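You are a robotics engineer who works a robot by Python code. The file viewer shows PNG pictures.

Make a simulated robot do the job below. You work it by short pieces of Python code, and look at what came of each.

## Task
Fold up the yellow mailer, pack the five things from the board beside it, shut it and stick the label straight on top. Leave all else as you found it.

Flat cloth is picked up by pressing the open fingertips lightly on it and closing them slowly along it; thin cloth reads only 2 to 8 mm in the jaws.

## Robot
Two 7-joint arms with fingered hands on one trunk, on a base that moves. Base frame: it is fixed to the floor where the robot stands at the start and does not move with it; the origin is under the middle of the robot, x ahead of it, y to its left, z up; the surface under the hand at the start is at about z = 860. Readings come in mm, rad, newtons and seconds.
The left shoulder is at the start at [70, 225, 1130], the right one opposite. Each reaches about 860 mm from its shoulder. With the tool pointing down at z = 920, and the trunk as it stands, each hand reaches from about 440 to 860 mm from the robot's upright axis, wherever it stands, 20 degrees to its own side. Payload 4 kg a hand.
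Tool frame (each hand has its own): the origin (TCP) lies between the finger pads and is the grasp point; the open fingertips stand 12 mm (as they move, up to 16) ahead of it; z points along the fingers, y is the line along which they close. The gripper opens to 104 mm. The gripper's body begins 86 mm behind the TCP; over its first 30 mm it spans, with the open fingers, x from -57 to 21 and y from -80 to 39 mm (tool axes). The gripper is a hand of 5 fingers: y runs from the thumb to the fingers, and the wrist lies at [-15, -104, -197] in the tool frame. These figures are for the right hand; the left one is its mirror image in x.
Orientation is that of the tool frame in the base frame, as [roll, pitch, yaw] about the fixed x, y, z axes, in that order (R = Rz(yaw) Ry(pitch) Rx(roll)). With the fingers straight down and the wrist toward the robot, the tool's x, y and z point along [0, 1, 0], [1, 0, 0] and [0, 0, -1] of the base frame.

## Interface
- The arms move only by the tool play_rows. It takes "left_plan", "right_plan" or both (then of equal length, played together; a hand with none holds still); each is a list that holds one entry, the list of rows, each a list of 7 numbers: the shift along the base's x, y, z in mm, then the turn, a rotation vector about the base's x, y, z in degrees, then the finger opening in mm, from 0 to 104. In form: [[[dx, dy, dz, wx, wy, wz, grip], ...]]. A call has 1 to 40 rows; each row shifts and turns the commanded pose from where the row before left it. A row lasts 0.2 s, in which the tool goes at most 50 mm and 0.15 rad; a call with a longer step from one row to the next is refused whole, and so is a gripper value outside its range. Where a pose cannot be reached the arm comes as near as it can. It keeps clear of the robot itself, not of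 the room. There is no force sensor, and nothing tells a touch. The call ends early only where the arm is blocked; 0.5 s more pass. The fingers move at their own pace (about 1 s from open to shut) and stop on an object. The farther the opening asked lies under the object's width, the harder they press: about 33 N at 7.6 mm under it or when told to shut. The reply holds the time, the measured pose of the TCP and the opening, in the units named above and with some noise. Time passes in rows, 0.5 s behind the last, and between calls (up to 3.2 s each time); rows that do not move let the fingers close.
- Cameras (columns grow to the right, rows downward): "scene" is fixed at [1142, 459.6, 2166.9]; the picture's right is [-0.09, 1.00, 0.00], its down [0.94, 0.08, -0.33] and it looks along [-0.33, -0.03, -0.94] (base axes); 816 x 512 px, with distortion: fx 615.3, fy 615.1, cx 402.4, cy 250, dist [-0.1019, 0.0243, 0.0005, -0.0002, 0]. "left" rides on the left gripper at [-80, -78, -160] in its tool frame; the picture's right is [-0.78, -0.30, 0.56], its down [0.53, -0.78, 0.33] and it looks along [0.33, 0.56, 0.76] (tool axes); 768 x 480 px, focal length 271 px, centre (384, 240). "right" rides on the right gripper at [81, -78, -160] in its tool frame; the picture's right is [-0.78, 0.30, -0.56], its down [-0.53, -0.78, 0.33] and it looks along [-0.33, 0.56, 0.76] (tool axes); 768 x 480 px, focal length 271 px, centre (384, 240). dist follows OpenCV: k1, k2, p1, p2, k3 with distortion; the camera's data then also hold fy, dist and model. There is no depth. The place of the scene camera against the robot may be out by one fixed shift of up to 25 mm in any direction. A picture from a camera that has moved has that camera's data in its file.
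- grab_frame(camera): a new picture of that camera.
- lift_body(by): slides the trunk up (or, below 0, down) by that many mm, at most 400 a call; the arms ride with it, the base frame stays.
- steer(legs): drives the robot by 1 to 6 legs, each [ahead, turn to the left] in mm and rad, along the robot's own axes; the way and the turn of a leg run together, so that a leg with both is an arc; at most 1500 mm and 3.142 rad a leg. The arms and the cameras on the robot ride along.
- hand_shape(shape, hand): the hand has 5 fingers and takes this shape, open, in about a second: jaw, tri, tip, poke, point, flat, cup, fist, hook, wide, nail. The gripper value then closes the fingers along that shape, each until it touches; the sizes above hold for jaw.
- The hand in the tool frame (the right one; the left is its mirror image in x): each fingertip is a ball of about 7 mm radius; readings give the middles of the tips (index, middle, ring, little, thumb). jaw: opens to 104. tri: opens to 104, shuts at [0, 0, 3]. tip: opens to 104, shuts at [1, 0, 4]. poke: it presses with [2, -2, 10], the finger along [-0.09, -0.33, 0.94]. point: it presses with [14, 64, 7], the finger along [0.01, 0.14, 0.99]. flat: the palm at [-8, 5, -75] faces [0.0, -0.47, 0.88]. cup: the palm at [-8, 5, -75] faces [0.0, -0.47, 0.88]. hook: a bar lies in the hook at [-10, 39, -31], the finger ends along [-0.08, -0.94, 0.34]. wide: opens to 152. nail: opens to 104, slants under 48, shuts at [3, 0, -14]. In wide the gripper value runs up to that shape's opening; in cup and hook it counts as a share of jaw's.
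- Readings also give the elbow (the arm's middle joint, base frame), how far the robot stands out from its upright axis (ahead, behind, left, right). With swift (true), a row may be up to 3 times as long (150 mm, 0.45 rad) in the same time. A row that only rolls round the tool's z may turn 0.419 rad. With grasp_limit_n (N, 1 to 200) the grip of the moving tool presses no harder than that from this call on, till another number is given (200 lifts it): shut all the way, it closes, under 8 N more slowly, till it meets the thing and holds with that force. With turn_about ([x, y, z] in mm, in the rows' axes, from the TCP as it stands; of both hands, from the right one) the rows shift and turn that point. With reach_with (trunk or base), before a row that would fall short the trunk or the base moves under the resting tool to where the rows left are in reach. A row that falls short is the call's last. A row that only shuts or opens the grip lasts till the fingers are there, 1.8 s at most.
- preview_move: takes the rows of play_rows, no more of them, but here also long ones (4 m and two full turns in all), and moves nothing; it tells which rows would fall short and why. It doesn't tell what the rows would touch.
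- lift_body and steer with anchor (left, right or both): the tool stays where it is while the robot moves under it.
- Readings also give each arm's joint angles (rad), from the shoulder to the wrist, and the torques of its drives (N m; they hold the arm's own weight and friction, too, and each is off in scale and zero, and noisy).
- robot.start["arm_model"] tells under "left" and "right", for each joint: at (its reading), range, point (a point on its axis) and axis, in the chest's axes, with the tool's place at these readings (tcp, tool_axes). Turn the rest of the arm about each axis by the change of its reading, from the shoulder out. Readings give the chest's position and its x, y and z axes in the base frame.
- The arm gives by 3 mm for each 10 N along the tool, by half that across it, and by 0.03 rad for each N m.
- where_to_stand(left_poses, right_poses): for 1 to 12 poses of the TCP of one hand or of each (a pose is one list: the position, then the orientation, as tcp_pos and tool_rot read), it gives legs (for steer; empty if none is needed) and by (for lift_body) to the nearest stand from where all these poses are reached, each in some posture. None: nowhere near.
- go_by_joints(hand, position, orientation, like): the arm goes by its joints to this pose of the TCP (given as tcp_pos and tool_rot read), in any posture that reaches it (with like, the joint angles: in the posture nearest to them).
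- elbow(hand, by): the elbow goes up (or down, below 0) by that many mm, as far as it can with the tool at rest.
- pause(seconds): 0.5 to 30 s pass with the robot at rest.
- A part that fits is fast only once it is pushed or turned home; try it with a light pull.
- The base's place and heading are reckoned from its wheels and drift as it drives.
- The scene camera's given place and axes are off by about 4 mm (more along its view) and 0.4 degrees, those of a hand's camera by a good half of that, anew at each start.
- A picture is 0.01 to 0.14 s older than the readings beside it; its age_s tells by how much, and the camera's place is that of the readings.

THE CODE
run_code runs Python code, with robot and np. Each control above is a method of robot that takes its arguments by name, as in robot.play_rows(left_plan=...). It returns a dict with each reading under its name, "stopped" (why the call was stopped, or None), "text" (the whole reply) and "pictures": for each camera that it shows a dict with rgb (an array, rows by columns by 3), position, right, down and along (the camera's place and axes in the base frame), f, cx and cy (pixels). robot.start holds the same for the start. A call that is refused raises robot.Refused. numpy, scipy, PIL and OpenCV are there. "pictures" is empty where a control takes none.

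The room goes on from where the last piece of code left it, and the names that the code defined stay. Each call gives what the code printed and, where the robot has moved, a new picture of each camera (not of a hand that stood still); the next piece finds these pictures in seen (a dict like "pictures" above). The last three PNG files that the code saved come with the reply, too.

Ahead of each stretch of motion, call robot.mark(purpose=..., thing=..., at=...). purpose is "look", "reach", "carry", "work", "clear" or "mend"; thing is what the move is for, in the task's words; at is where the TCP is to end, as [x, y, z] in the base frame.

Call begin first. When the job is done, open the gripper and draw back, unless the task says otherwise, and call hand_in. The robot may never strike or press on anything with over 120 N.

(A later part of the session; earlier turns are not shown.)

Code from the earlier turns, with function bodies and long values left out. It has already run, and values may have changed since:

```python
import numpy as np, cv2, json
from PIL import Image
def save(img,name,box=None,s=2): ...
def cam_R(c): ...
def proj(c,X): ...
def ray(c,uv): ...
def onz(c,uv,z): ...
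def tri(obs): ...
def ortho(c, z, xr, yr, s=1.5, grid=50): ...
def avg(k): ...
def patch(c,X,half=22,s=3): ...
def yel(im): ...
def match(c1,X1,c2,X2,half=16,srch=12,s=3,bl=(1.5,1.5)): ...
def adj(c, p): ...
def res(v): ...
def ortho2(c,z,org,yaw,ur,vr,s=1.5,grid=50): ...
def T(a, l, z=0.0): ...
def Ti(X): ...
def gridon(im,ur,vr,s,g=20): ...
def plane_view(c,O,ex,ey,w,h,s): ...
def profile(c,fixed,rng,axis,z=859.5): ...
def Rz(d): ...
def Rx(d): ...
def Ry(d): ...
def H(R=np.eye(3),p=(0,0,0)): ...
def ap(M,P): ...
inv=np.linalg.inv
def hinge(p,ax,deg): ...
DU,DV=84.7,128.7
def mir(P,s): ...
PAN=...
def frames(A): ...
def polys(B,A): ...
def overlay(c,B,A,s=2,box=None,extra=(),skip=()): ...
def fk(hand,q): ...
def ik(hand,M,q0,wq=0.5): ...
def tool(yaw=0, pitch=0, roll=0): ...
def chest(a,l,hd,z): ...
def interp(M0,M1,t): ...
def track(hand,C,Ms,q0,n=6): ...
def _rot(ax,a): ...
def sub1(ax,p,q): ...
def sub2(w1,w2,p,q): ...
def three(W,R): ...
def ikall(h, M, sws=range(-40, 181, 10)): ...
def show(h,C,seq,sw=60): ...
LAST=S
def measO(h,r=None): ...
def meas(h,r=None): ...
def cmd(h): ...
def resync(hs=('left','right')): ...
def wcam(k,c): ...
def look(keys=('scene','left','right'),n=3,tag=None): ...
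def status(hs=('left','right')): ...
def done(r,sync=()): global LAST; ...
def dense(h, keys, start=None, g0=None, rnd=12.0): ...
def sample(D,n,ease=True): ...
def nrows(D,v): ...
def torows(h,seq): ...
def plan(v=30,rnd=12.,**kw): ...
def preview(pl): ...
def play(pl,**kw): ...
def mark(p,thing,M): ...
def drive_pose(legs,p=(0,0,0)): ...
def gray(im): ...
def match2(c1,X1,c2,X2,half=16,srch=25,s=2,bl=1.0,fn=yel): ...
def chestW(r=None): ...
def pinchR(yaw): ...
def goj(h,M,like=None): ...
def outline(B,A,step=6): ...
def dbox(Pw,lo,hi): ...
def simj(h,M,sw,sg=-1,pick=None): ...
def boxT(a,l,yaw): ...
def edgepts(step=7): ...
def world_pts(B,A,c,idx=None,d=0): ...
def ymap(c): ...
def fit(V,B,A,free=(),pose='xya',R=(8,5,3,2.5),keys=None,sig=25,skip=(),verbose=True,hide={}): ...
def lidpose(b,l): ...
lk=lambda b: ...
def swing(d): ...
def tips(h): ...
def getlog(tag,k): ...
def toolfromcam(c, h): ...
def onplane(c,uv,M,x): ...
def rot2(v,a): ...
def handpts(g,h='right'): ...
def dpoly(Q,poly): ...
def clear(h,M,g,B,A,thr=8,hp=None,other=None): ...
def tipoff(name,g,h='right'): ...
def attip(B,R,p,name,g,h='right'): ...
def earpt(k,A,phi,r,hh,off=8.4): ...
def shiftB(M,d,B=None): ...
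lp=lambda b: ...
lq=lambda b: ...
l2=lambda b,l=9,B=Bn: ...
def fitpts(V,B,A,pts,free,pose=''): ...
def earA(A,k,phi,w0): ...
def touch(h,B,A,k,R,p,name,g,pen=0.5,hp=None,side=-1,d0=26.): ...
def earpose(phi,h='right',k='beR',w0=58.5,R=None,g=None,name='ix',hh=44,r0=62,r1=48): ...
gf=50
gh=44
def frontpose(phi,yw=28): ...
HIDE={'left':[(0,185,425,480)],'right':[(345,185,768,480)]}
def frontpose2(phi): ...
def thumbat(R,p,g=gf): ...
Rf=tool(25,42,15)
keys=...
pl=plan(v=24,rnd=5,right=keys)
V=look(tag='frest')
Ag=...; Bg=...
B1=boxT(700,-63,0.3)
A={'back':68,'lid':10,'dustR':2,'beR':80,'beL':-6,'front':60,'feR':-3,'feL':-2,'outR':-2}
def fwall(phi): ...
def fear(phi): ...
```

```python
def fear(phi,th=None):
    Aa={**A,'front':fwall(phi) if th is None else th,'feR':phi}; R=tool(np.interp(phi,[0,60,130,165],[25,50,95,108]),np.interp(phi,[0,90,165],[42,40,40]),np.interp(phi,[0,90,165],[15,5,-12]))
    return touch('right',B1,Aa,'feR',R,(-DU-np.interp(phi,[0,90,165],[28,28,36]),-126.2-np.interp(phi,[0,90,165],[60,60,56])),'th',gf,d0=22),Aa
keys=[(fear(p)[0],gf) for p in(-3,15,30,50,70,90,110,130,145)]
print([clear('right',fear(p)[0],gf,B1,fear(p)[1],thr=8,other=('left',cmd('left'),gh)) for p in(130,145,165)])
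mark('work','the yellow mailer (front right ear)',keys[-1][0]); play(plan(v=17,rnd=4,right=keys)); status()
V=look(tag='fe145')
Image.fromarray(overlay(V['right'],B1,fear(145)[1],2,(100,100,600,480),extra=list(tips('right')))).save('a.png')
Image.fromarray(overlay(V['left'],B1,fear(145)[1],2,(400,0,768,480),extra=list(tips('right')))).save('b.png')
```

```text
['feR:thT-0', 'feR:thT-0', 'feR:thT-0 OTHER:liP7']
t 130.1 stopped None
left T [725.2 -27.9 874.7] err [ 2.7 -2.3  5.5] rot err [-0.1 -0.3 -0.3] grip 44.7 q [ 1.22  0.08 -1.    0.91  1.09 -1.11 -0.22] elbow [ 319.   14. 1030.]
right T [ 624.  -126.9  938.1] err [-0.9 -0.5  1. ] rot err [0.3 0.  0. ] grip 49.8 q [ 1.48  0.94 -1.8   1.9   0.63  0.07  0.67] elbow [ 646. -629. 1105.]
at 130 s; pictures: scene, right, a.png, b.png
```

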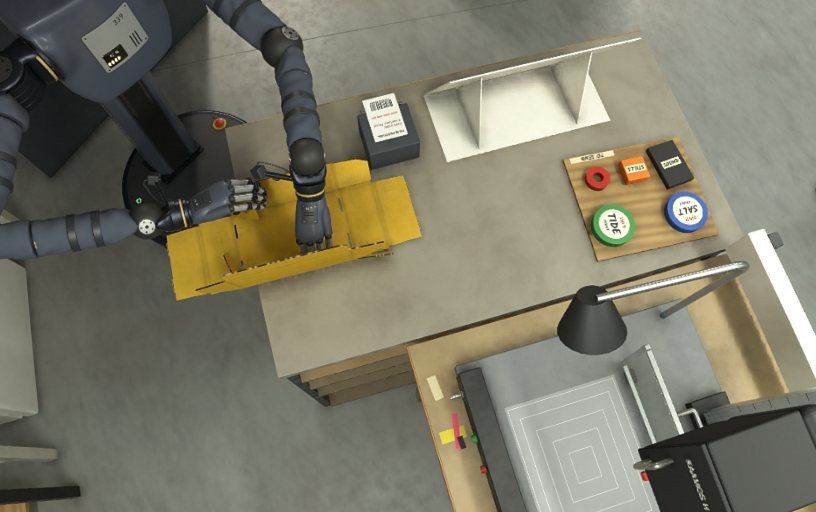

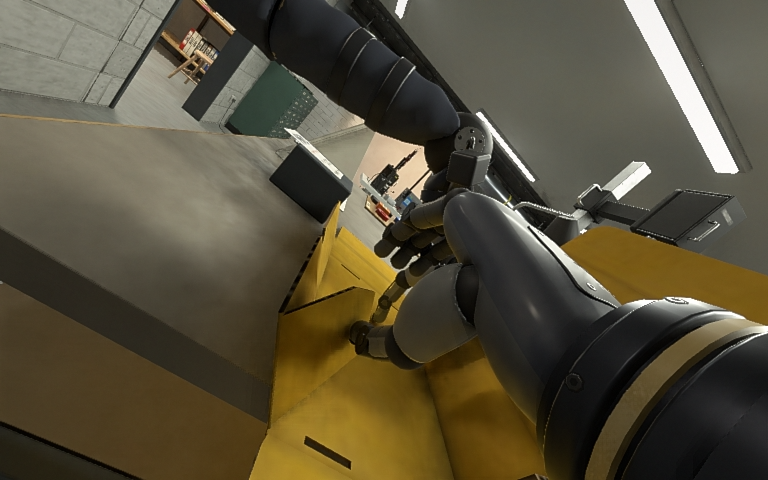

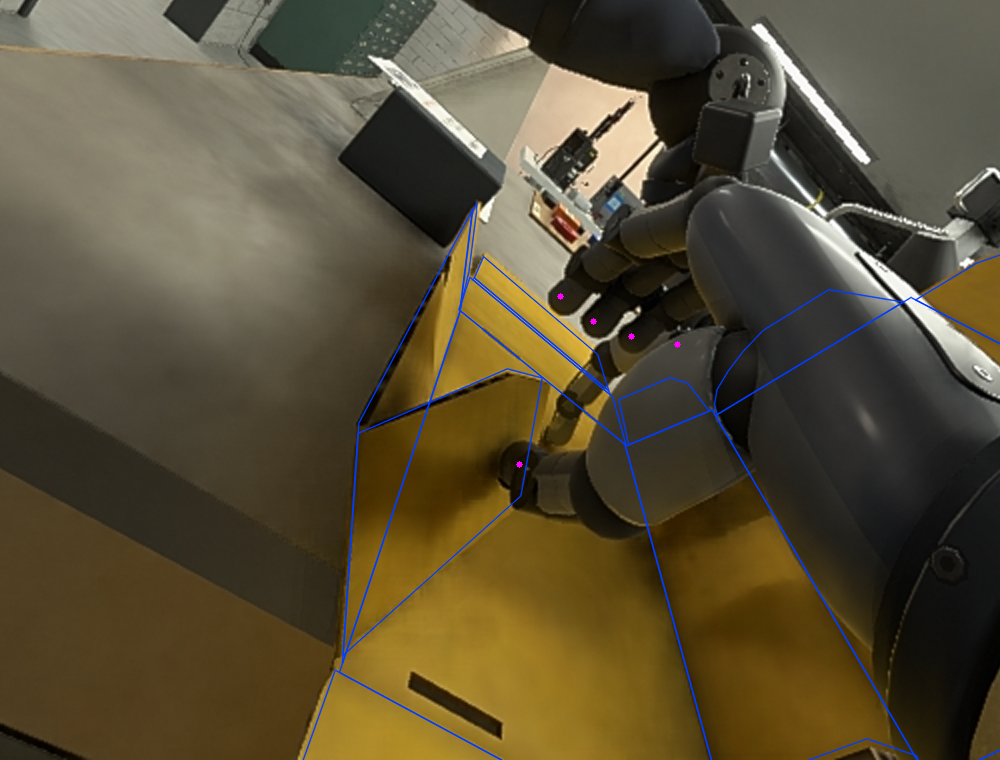

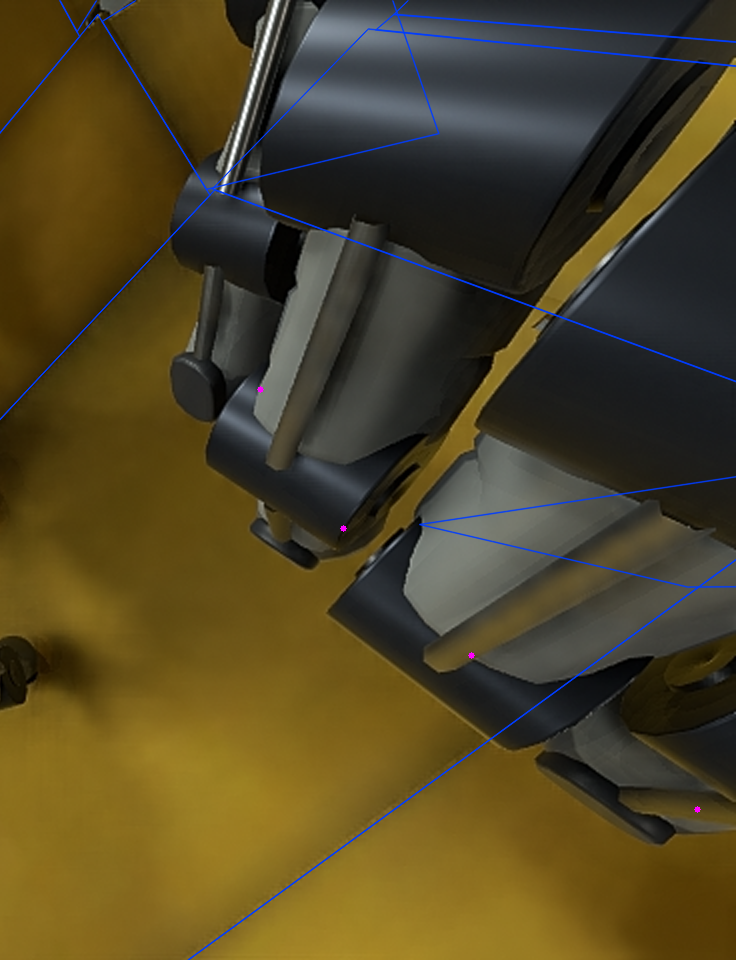

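```python
keys=[(fear(p,th)[0],gf) for p,th in((155,54),(163,53),(170,52))]
mark('work','the yellow mailer (front right ear)',keys[-1][0]); play(plan(v=8,rnd=3,right=keys)); status()
V=look(tag='fe170')
Image.fromarray(overlay(V['right'],B1,fear(170,52)[1],3,(200,180,460,480),extra=list(tips('right')))).save('a.png')
```

```text
t 131.6 stopped None
left T [725.2 -27.9 875. ] err [ 2.7 -2.3  5.8] rot err [-0.1 -0.  -0.2] grip 44.1 q [ 1.23  0.08 -1.    0.9   1.09 -1.11 -0.22] elbow [ 321.   14. 1028.]
right T [ 599.2 -114.9  927.9] err [-0.9  0.8  1.5] rot err [-0.1 -0.  -0.1] grip 49.1 q [ 1.43  0.9  -1.78  1.92  0.59  0.07  0.61] elbow [ 647. -617. 1098.]
at 132 s; pictures: scene, right, a.png
```

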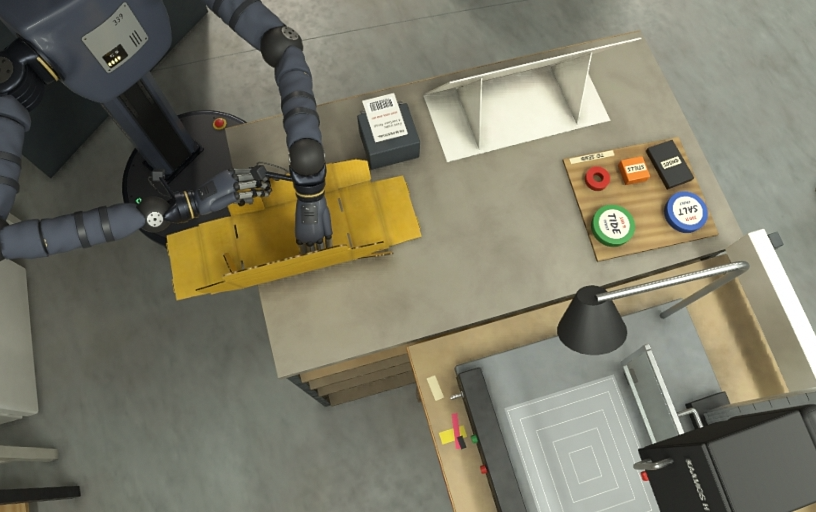

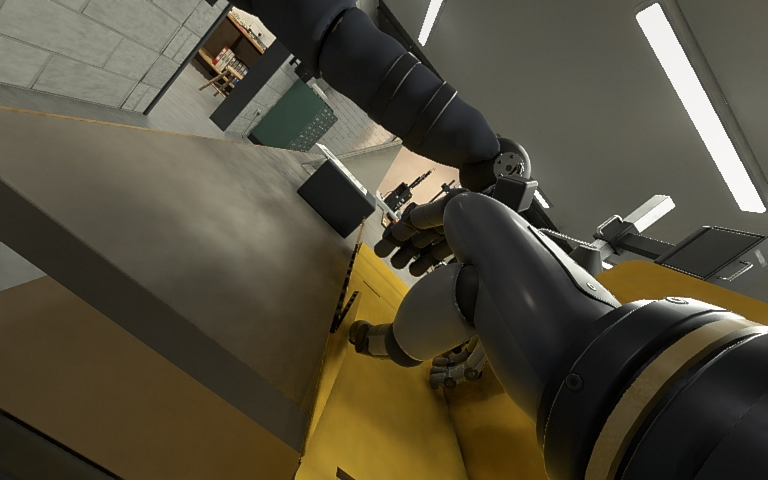

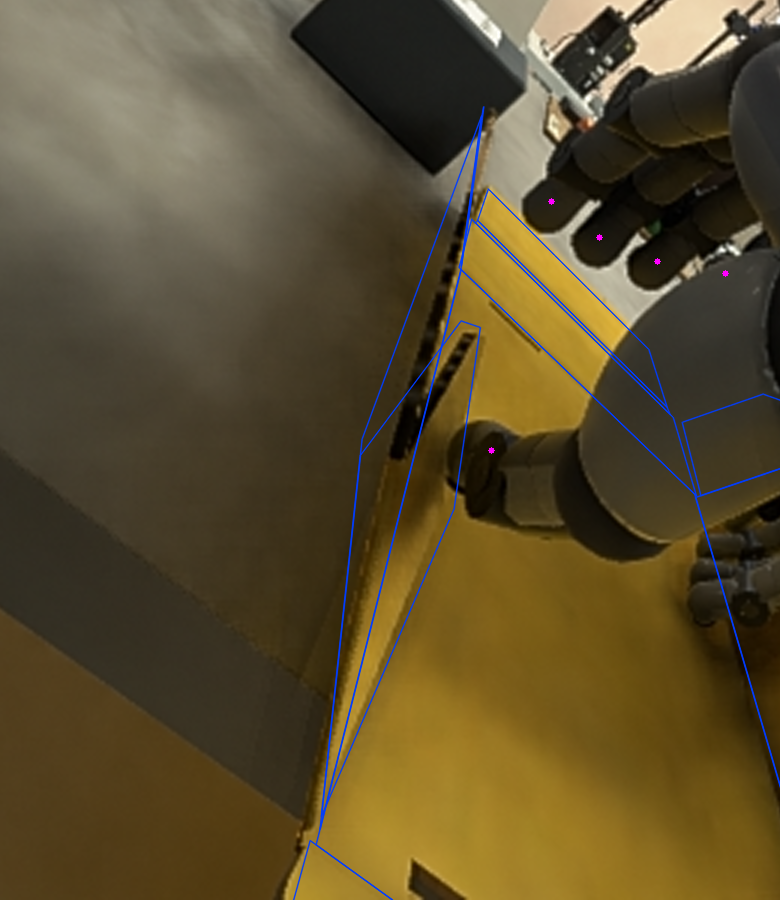

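```python
A={**A,'feR':97,'front':60}
gs=30
def sidepose(d,w,pitch,g=gs,s=-1,u=8,name='mi',B=None):
    # middle fingertip d mm outside the side crease, w high; the hand faces inward
    h='right' if s<0 else 'left'
    return attip(B1 if B is None else B,tool(-90*s,pitch,0),(u,s*(DV+d),w),name,g,h)
def outpose(th,r=60,pitch=None,s=-1,u=8,g=gs,psi=0):
    n='R' if s<0 else 'L'; pt=np.interp(th,[30,75,90,125],[80,80,73,40]) if pitch is None else pitch
    return touch('right' if s<0 else 'left',B1,{**A,'out'+n:th},'out'+n,tool(-90*s,pt,0),(u,s*(DV+r)),'mi',g,d0=22)
ex=[(fear(p)[0],gf) for p in(145,120,98)]+[(thumbat(tool(82,45,0),(-30,-175,62)),gf),(sidepose(150,70,62),gs),(sidepose(185,20,78),gs),(sidepose(175,-15,80),gs)]
pl=plan(v=32,right=ex); print([clear('right',M,g,B1,A,thr=6) for M,g in pl['right']])
wed=[(sidepose(d,w,80),gs) for d,w in((140,-11),(122,8),(100,27),(76,37))]
for (M,g),th in zip(wed,(0,8,20,32)): print(th,clear('right',M,g,B1,{**A,'outR':th},thr=10))
for th in(45,60,75,90,105,120):
    M=outpose(th); print(th,ap(inv(B1)@M,tipoff('mi',gs)).round(),clear('right',M,gs,B1,{**A,'outR':th},thr=8,other=('left',cmd('left'),gh)),'|',clear('left',cmd('left'),gh,B1,{**A,'outR':th,'brR':10},thr=25))
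r=preview(plan(right=ex+wed+[(outpose(t),gs) for t in(45,60,75,90,105,120)]))
```

```text
['feR:thP-13', 'feR:thM-10', 'feR:thM-9', 'feR:thT-8', '', '', '', '', '', '', '', '', '', '', '']
0 inR:ixM-3
8 inR:riM-7
20 inR:miP-2
32 outR:miT5 brR:miT1 inR:miT0
45 [   8. -177.   37.] outR:miT-0 brR:miT4 inR:miM6 | base:ixT-7 back:riT17 table:miT-5
60 [   8. -166.   48.] outR:miT-0 brR:miT7 | base:ixT-7 back:riT17 table:miT-5
75 [   8. -152.   56.] beR:riT7 outR:miT-0 | base:ixT-7 back:riT17 table:miT-5
90 [   8. -137.   60.] beR:riT-7 outR:miT-0 | base:ixT-7 back:riT17 table:miT-5
105 [   8. -121.   60.] beR:liT-6 outR:miT-0 | base:ixT-7 back:riT17 table:miT-5
120 [   8. -106.   56.] beR:liM1 outR:miT-0 | base:ixT-7 back:riT17 table:miT-5
27 rows: every row is in reach
right fingertips at the last pose, as now bent (base frame): [[699.0, 85.0, 927.0], [715.0, 91.0, 927.0], [731.0, 94.0, 930.0], [748.0, 93.0, 940.0], [721.0, 43.0, 882.0]]
at 132 s; pictures: scene
```

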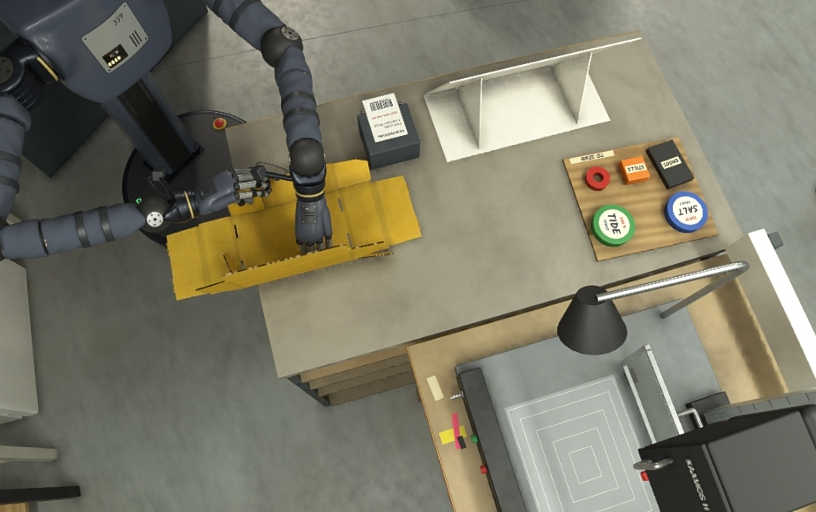

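```python
import inspect
status()
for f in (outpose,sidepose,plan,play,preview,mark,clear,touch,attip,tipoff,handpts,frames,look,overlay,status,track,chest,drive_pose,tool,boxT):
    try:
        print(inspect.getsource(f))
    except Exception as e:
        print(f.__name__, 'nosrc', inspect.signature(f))
print(A, gs, gh)
print(ex); print(wed)
```

```text
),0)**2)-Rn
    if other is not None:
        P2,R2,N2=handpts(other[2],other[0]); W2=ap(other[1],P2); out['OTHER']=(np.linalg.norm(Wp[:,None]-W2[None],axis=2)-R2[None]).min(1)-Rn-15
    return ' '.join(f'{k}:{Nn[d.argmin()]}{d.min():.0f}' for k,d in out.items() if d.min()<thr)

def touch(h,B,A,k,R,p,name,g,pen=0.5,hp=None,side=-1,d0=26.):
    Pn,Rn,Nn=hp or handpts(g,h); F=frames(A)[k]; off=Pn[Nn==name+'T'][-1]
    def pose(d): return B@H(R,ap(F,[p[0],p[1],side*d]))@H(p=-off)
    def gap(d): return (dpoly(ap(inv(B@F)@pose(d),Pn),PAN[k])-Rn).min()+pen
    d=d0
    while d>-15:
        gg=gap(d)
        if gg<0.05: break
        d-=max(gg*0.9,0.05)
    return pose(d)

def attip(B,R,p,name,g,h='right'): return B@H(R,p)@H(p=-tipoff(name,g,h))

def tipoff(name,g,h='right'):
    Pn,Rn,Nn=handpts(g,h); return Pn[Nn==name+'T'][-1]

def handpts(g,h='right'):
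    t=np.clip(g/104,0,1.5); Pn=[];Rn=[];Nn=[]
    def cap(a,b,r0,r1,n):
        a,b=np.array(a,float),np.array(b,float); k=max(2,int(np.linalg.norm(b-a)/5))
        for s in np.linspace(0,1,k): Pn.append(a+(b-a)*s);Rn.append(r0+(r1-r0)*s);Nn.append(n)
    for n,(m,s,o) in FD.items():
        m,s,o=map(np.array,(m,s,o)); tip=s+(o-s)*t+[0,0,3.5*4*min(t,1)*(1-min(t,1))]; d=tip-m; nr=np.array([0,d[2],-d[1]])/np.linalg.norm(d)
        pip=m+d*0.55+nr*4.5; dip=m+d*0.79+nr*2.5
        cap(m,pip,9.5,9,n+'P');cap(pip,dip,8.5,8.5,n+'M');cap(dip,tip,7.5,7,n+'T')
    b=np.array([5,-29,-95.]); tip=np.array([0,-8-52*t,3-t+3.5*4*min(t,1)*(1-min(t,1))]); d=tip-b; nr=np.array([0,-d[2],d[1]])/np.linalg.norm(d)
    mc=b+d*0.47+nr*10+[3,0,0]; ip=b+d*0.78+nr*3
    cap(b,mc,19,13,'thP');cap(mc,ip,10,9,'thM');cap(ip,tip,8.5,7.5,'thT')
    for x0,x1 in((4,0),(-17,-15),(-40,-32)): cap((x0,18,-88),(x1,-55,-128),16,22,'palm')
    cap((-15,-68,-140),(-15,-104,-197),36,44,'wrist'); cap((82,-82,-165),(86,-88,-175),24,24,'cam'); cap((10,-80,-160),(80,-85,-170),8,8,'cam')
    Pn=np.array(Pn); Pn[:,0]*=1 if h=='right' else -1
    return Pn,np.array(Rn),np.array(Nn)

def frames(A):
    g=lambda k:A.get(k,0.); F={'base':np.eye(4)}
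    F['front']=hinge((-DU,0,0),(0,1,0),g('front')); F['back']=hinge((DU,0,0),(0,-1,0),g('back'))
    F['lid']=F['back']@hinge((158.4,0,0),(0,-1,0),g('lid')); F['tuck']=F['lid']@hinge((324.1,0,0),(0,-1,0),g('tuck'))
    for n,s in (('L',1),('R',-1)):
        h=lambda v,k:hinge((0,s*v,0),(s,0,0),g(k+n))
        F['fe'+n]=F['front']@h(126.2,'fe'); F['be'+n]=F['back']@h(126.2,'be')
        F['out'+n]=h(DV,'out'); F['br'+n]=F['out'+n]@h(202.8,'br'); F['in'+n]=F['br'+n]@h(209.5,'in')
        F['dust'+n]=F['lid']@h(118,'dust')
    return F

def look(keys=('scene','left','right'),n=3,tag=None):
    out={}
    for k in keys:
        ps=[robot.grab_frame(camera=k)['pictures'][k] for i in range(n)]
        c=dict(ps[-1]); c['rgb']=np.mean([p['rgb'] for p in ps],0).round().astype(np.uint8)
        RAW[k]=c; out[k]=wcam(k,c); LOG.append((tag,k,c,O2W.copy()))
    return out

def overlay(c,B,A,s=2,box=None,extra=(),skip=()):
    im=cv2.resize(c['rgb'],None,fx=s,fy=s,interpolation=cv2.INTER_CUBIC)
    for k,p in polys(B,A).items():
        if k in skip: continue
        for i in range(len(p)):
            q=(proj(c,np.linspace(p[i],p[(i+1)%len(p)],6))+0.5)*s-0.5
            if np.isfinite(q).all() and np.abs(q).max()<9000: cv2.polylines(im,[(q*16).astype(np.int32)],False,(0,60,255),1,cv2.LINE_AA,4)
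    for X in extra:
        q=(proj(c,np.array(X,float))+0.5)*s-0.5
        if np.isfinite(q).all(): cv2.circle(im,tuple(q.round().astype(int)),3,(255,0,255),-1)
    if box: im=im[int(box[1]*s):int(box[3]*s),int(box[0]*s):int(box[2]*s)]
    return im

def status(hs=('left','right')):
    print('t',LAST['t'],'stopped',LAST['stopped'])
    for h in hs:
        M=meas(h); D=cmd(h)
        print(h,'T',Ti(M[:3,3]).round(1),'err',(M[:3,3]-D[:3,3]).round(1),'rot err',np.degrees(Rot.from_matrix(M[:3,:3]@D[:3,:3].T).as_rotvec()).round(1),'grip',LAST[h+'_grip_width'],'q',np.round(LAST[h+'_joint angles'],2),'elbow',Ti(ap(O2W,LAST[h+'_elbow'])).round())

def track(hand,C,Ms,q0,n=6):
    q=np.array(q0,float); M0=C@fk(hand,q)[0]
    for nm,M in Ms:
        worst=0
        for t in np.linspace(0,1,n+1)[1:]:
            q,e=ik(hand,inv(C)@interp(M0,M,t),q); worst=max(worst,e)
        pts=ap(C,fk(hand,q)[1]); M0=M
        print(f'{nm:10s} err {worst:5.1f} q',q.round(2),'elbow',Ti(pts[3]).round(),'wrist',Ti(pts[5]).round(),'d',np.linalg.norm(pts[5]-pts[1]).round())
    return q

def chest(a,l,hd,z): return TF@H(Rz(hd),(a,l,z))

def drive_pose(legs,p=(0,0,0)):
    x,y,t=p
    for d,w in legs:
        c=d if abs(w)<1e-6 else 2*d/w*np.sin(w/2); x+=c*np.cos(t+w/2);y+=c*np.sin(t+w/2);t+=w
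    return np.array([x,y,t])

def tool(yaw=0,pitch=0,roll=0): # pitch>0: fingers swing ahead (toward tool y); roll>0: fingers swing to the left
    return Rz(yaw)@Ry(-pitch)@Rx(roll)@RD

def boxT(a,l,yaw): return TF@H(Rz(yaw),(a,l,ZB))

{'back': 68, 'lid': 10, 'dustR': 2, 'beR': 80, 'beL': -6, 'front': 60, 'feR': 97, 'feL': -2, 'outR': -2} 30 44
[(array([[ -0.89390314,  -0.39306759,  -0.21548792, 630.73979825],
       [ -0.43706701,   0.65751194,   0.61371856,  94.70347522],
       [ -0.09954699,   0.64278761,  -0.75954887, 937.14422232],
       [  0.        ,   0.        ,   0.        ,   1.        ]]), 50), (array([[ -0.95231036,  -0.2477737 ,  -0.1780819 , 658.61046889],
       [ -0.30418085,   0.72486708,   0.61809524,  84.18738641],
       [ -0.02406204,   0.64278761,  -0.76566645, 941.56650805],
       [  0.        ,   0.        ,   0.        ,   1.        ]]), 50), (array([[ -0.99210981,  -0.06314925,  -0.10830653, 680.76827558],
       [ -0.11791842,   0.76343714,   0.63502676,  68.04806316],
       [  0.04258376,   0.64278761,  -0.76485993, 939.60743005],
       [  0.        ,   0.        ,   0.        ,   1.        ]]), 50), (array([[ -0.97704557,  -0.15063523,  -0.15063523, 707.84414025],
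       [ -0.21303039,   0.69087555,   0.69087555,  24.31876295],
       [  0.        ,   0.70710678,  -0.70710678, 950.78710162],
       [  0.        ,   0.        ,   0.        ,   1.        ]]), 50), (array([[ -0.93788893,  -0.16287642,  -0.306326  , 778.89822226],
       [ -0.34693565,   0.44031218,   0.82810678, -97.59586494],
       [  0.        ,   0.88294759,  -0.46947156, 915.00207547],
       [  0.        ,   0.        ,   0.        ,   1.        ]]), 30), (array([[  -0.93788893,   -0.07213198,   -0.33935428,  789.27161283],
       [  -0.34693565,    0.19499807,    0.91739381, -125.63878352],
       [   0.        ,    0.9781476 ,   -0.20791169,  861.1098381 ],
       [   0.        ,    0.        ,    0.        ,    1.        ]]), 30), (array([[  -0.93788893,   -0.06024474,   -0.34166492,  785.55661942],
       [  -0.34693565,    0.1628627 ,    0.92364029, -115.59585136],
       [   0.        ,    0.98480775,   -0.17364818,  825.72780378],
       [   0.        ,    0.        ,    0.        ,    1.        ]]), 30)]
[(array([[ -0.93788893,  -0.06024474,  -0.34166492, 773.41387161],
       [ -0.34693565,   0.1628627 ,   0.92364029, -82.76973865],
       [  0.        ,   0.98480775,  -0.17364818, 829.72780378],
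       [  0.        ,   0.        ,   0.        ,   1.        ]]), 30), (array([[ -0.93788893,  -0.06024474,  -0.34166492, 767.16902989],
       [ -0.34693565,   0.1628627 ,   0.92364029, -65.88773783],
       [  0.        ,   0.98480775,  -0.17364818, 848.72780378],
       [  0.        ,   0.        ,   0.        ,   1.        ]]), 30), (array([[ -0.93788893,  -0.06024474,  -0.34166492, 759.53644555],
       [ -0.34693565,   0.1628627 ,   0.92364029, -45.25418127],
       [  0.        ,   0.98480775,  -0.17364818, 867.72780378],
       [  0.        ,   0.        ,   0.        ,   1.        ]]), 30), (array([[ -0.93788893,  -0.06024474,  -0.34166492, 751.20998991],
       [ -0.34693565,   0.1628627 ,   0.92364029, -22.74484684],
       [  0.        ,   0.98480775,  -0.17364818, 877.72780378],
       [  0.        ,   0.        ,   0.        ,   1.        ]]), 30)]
at 132 s; pictures: none, as the robot has not moved
```

```python
status()
```

```text
t 131.6 stopped None
left T [725.2 -27.9 875. ] err [ 2.7 -2.3  5.8] rot err [-0.1 -0.  -0.2] grip 44.1 q [ 1.23  0.08 -1.    0.9   1.09 -1.11 -0.22] elbow [ 321.   14. 1028.]
right T [ 599.2 -114.9  927.9] err [-0.9  0.8  1.5] rot err [-0.1 -0.  -0.1] grip 49.1 q [ 1.43  0.9  -1.78  1.92  0.59  0.07  0.61] elbow [ 647. -617. 1098.]
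at 132 s; pictures: none, as the robot has not moved
```

```python
V=look()
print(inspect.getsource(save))
save('a.png',overlay(V['scene'],B1,A,s=3,box=(150,100,550,400)))
save('b.png',cv2.resize(V['right']['rgb'],None,fx=1.5,fy=1.5))
save('c.png',cv2.resize(V['left']['rgb'],None,fx=1.5,fy=1.5))
print(PAN)
```

```text
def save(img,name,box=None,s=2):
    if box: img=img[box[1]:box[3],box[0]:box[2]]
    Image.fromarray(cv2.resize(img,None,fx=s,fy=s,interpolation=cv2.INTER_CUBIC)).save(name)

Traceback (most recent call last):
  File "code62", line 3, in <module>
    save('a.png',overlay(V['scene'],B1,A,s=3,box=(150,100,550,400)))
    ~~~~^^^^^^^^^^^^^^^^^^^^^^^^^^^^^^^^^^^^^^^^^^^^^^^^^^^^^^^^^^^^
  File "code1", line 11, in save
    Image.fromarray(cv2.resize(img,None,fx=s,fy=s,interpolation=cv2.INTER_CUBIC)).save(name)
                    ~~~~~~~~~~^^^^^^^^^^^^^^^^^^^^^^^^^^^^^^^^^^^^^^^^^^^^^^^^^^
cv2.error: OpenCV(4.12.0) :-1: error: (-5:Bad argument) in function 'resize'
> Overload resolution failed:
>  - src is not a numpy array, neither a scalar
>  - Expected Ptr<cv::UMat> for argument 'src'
at 132 s; pictures: none, as the robot has not moved
```

```python
save(overlay(V['scene'],B1,A,s=3,box=(150,100,550,400)),'a.png',s=1)
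save(V['right']['rgb'],'b.png',s=1.5)
save(V['left']['rgb'],'c.png',s=1.5)
print({k:np.round(v,1).tolist() for k,v in PAN.items()})
```

```text
{'base': [[-84.7, -128.7], [84.7, -128.7], [84.7, 128.7], [-84.7, 128.7]], 'front': [[-84.7, -126.2], [-159.2, -126.2], [-159.2, 126.2], [-84.7, 126.2]], 'back': [[84.7, -126.2], [158.4, -126.2], [158.4, 126.2], [84.7, 126.2]], 'lid': [[158.4, -118.0], [324.1, -118.0], [324.1, 118.0], [158.4, 118.0]], 'tuck': [[324.1, -113.0], [372.0, -113.0], [386.0, -107.0], [391.4, -94.0], [391.4, 94.0], [386.0, 107.0], [372.0, 113.0], [324.1, 113.0]], 'feL': [[-87.5, 126.2], [-156.5, 126.2], [-153.0, 183.0], [-141.0, 206.5], [-89.0, 206.5]], 'beL': [[87.5, 126.2], [156.0, 126.2], [152.5, 183.0], [140.5, 206.5], [89.0, 206.5]], 'outL': [[-86.0, 128.7], [-86.0, 202.8], [86.0, 202.8], [86.0, 128.7]], 'brL': [[-83.0, 202.8], [-82.0, 209.5], [82.0, 209.5], [83.0, 202.8]], 'inL': [[-82.0, 209.5], [-79.5, 282.0], [79.5, 282.0], [82.0, 209.5]], 'dustL': [[160.0, 118.0], [162.0, 130.0], [170.0, 145.0], [186.0, 159.0], [206.0, 172.0], [231.0, 183.3], [295.0, 183.3], [318.0, 118.0]], 'feR': [[-87.5, -126.2], [-156.5, -126.2], [-153.0, -183.0], [-141.0, -206.5], [-89.0, -206.5]], 'beR': [[87.5, -126.2], [156.0, -126.2], [152.5, -183.0], [140.5, -206.5], [89.0, -206.5]], 'outR': [[-86.0, -128.7], [-86.0, -202.8], [86.0, -202.8], [86.0, -128.7]], 'brR': [[-83.0, -202.8], [-82.0, -209.5], [82.0, -209.5], [83.0, -202.8]], 'inR': [[-82.0, -209.5], [-79.5, -282.0], [79.5, -282.0], [82.0, -209.5]], 'dustR': [[160.0, -118.0], [162.0, -130.0], [170.0, -145.0], [186.0, -159.0], [206.0, -172.0], [231.0, -183.3], [295.0, -183.3], [318.0, -118.0]]}
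at 132 s; pictures: a.png, b.png, c.png
```

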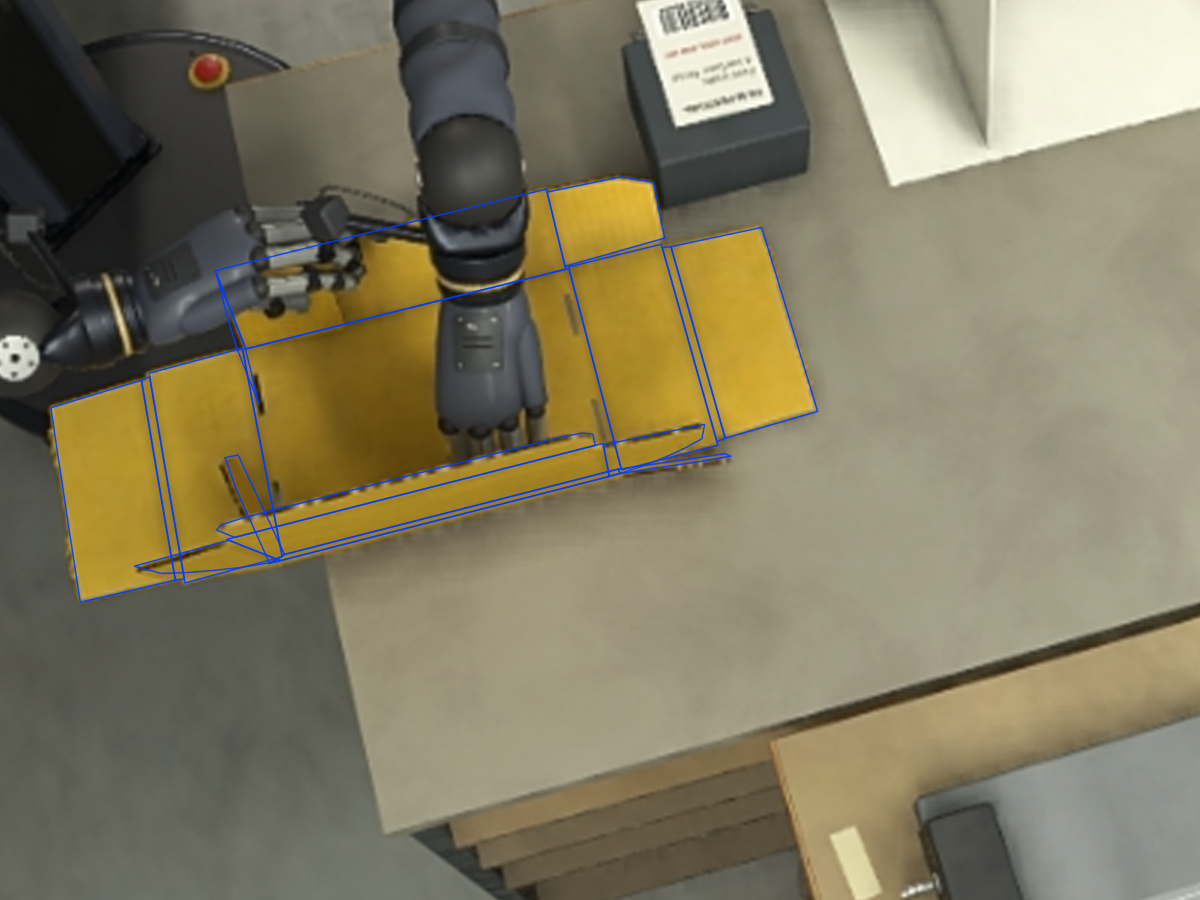

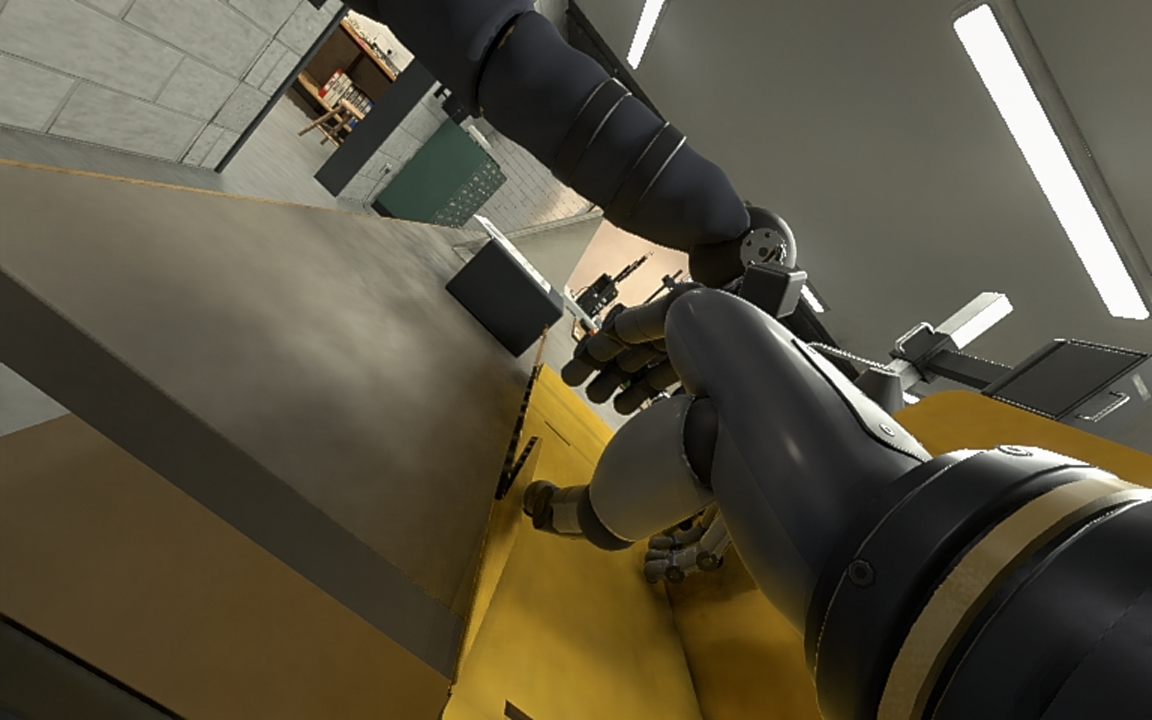

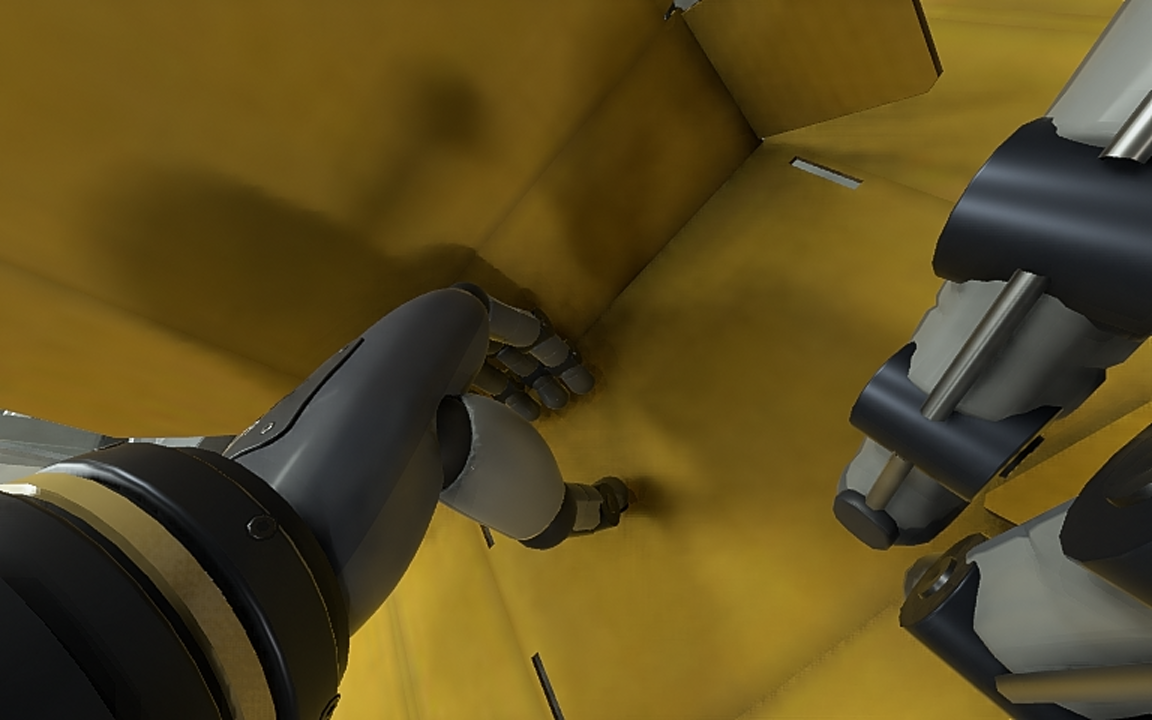

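```python
pl=plan(right=ex,v=32)
preview(pl)
mark('reach','right side flap of the mailer',ex[-1][0])
r=play(pl); status()
V=look(tag='underflap')
save(overlay(V['scene'],B1,A,s=3,box=(100,100,500,400)),'a.png',s=1)
save(overlay(V['right'],B1,A,s=1.5),'b.png',s=1)
save(overlay(V['left'],B1,A,s=1.5),'c.png',s=1)
```

```text
15 rows: every row is in reach
right fingertips at the last pose, as now bent (base frame): [[770.0, -106.0, 857.0], [786.0, -100.0, 857.0], [803.0, -99.0, 858.0], [821.0, -104.0, 862.0], [780.0, -116.0, 793.0]]
t 135.1 stopped None
left T [725.  -27.2 876.1] err [ 2.3 -1.7  6.9] rot err [-0.1 -0.  -0.2] grip 45.7 q [ 1.22  0.08 -1.    0.9   1.09 -1.11 -0.22] elbow [ 321.   13. 1028.]
right T [ 696.7 -378.8  825.7] err [-1.3 -2.1 -0. ] rot err [ 0.  -0.2 -0.3] grip 31.8 q [ 0.49  1.11 -1.31  1.27  0.64  1.46  0.48] elbow [ 556. -733.  984.]
at 135 s; pictures: scene, right, a.png, b.png, c.png
```

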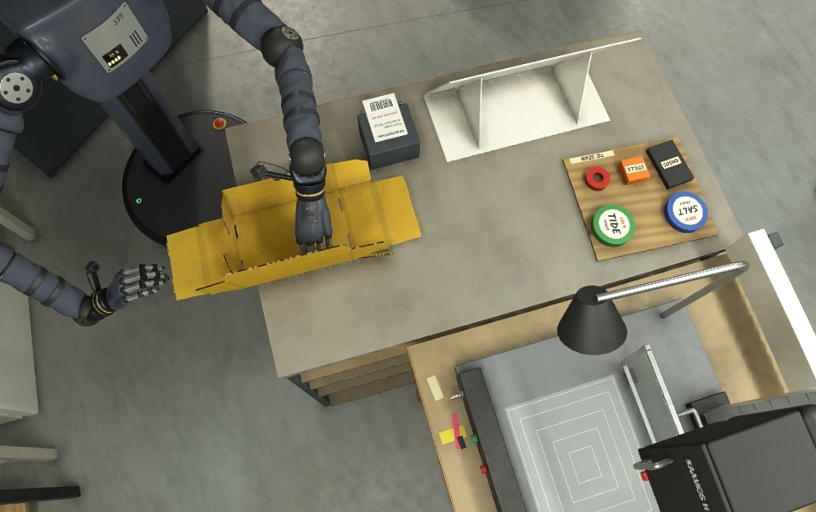

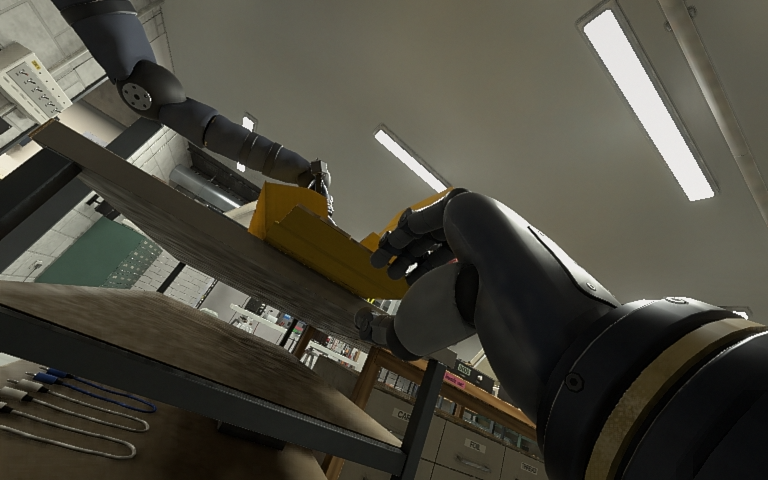

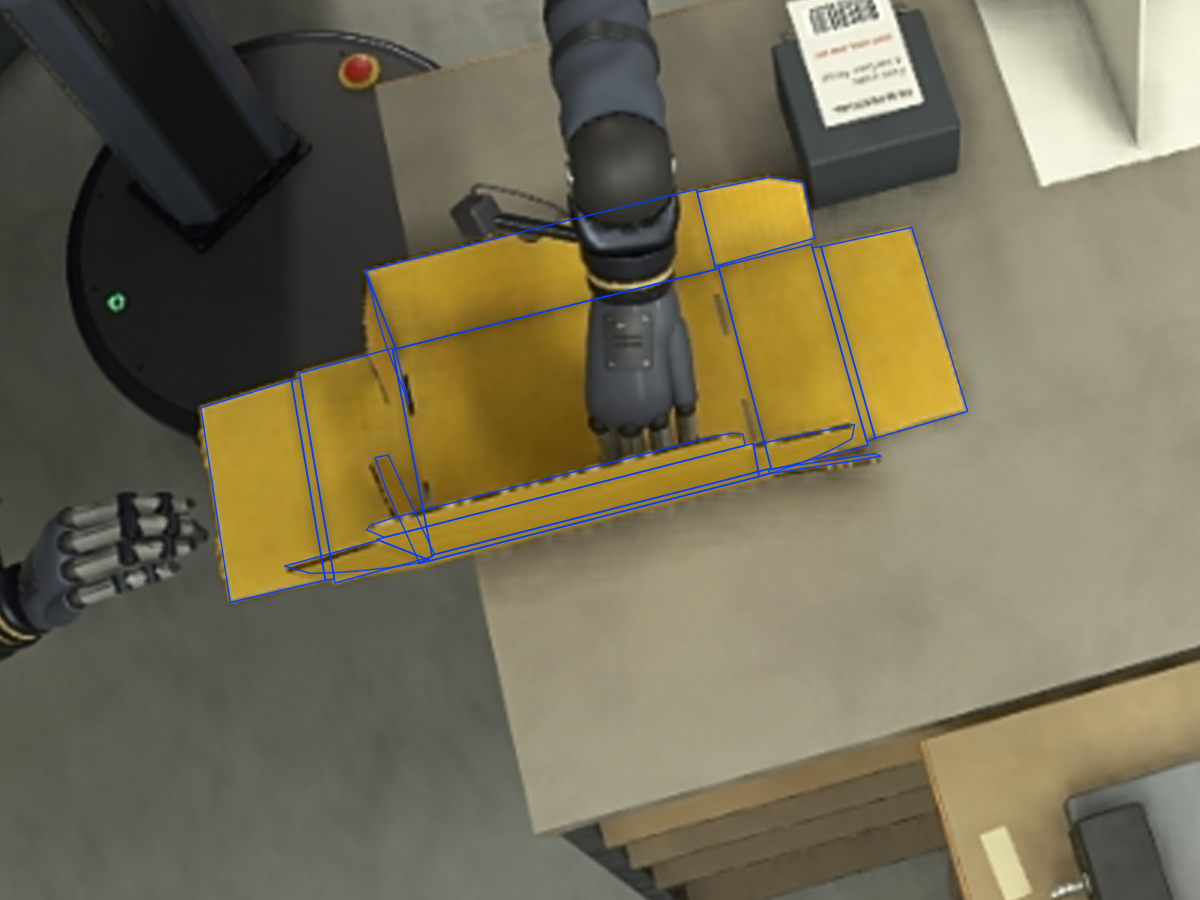

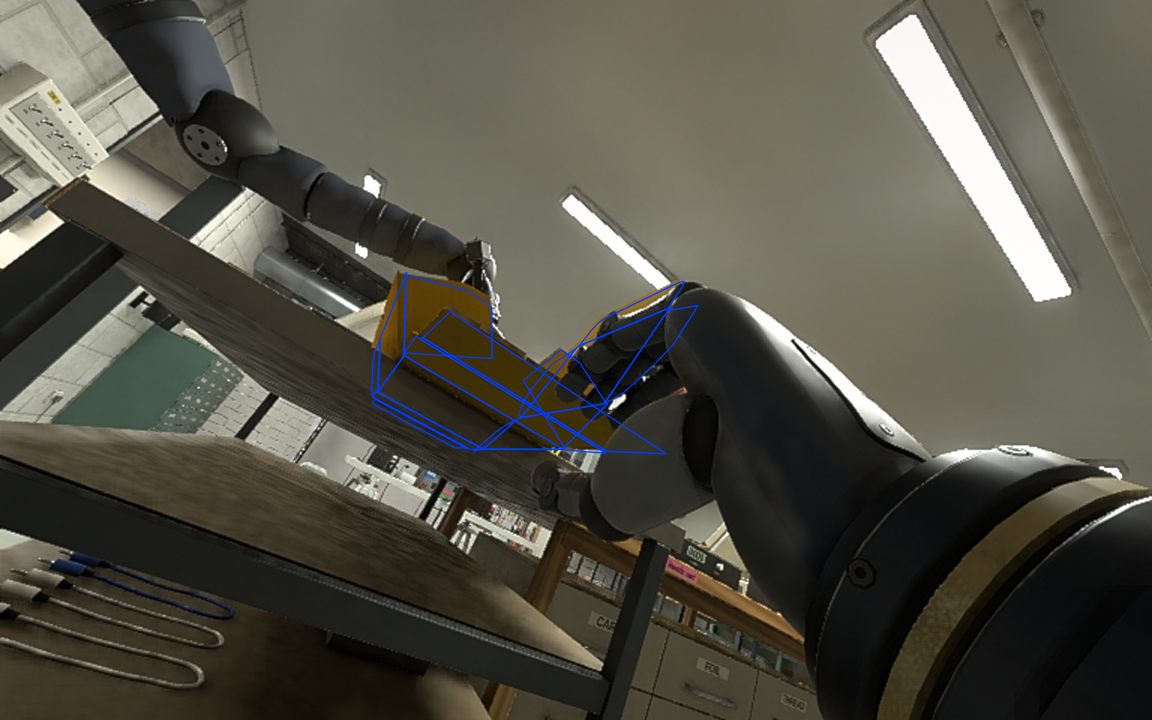

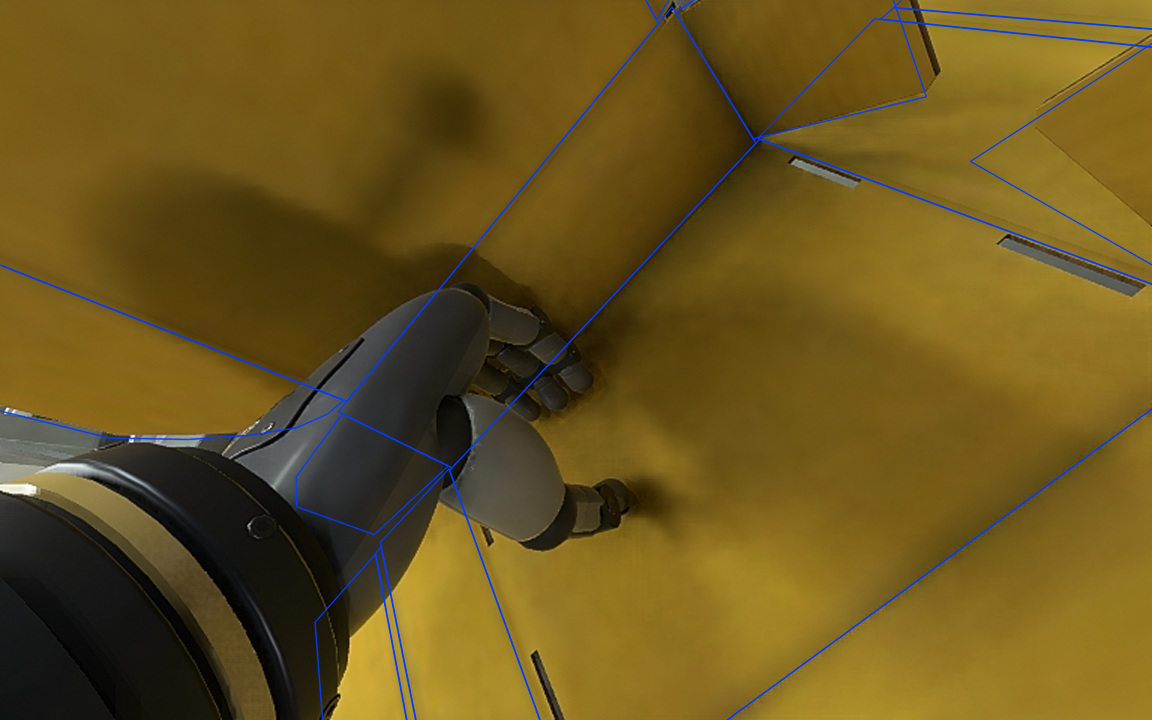

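```python
# ear tip points seen in left cam (px at 1.5x): feR bottom far corner ~ (1035,128); beR bottom corner ~ (928,88)
for fe in (70,75,80,85,90):
    F=frames({**A,'feR':fe}); 
    print(fe,(proj(V['left'],ap(B1@F['feR'],np.array([[-89,-206.5,0],[-141,-206.5,0]])))*1.5).round(), (proj(V['scene'],ap(B1@F['feR'],np.array([[-89,-206.5,0],[-141,-206.5,0]])))-[100,100])*3)
for be in (70,75,80,85,90):
    F=frames({**A,'beR':be}); 
    print(be,(proj(V['left'],ap(B1@F['beR'],np.array([[89,-206.5,0],[140.5,-206.5,0]])))*1.5).round())
save(V['left']['rgb'],'a.png',box=(420,0,768,240),s=3.5)
save(V['scene']['rgb'],'b.png',box=(160,160,300,310),s=6)
```

```text
70 [[1105.   57.]
 [1491. -208.]] [[357.93689385 411.77685951]
 [334.77102846 356.7922183 ]]
75 [[1075.   73.]
 [1424. -169.]] [[366.84605445 411.26806691]
 [343.87415183 356.21241861]]
80 [[1047.   92.]
 [1363. -130.]] [[375.97763269 410.21654132]
 [353.21469135 355.09548195]]
85 [[1022.  111.]
 [1308.  -89.]] [[385.25333142 408.630298  ]
 [362.71233048 353.45001851]]
90 [[ 998.  131.]
 [1260.  -48.]] [[394.5931816  406.52255577]
 [372.28492354 351.28981356]]
70 [[ 949.   64.]
 [ 900. -101.]]
75 [[938.  80.]
 [887. -82.]]
80 [[926.  96.]
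 [872. -62.]]
85 [[911. 113.]
 [854. -41.]]
90 [[895. 130.]
 [835. -19.]]
at 135 s; pictures: a.png, b.png
```

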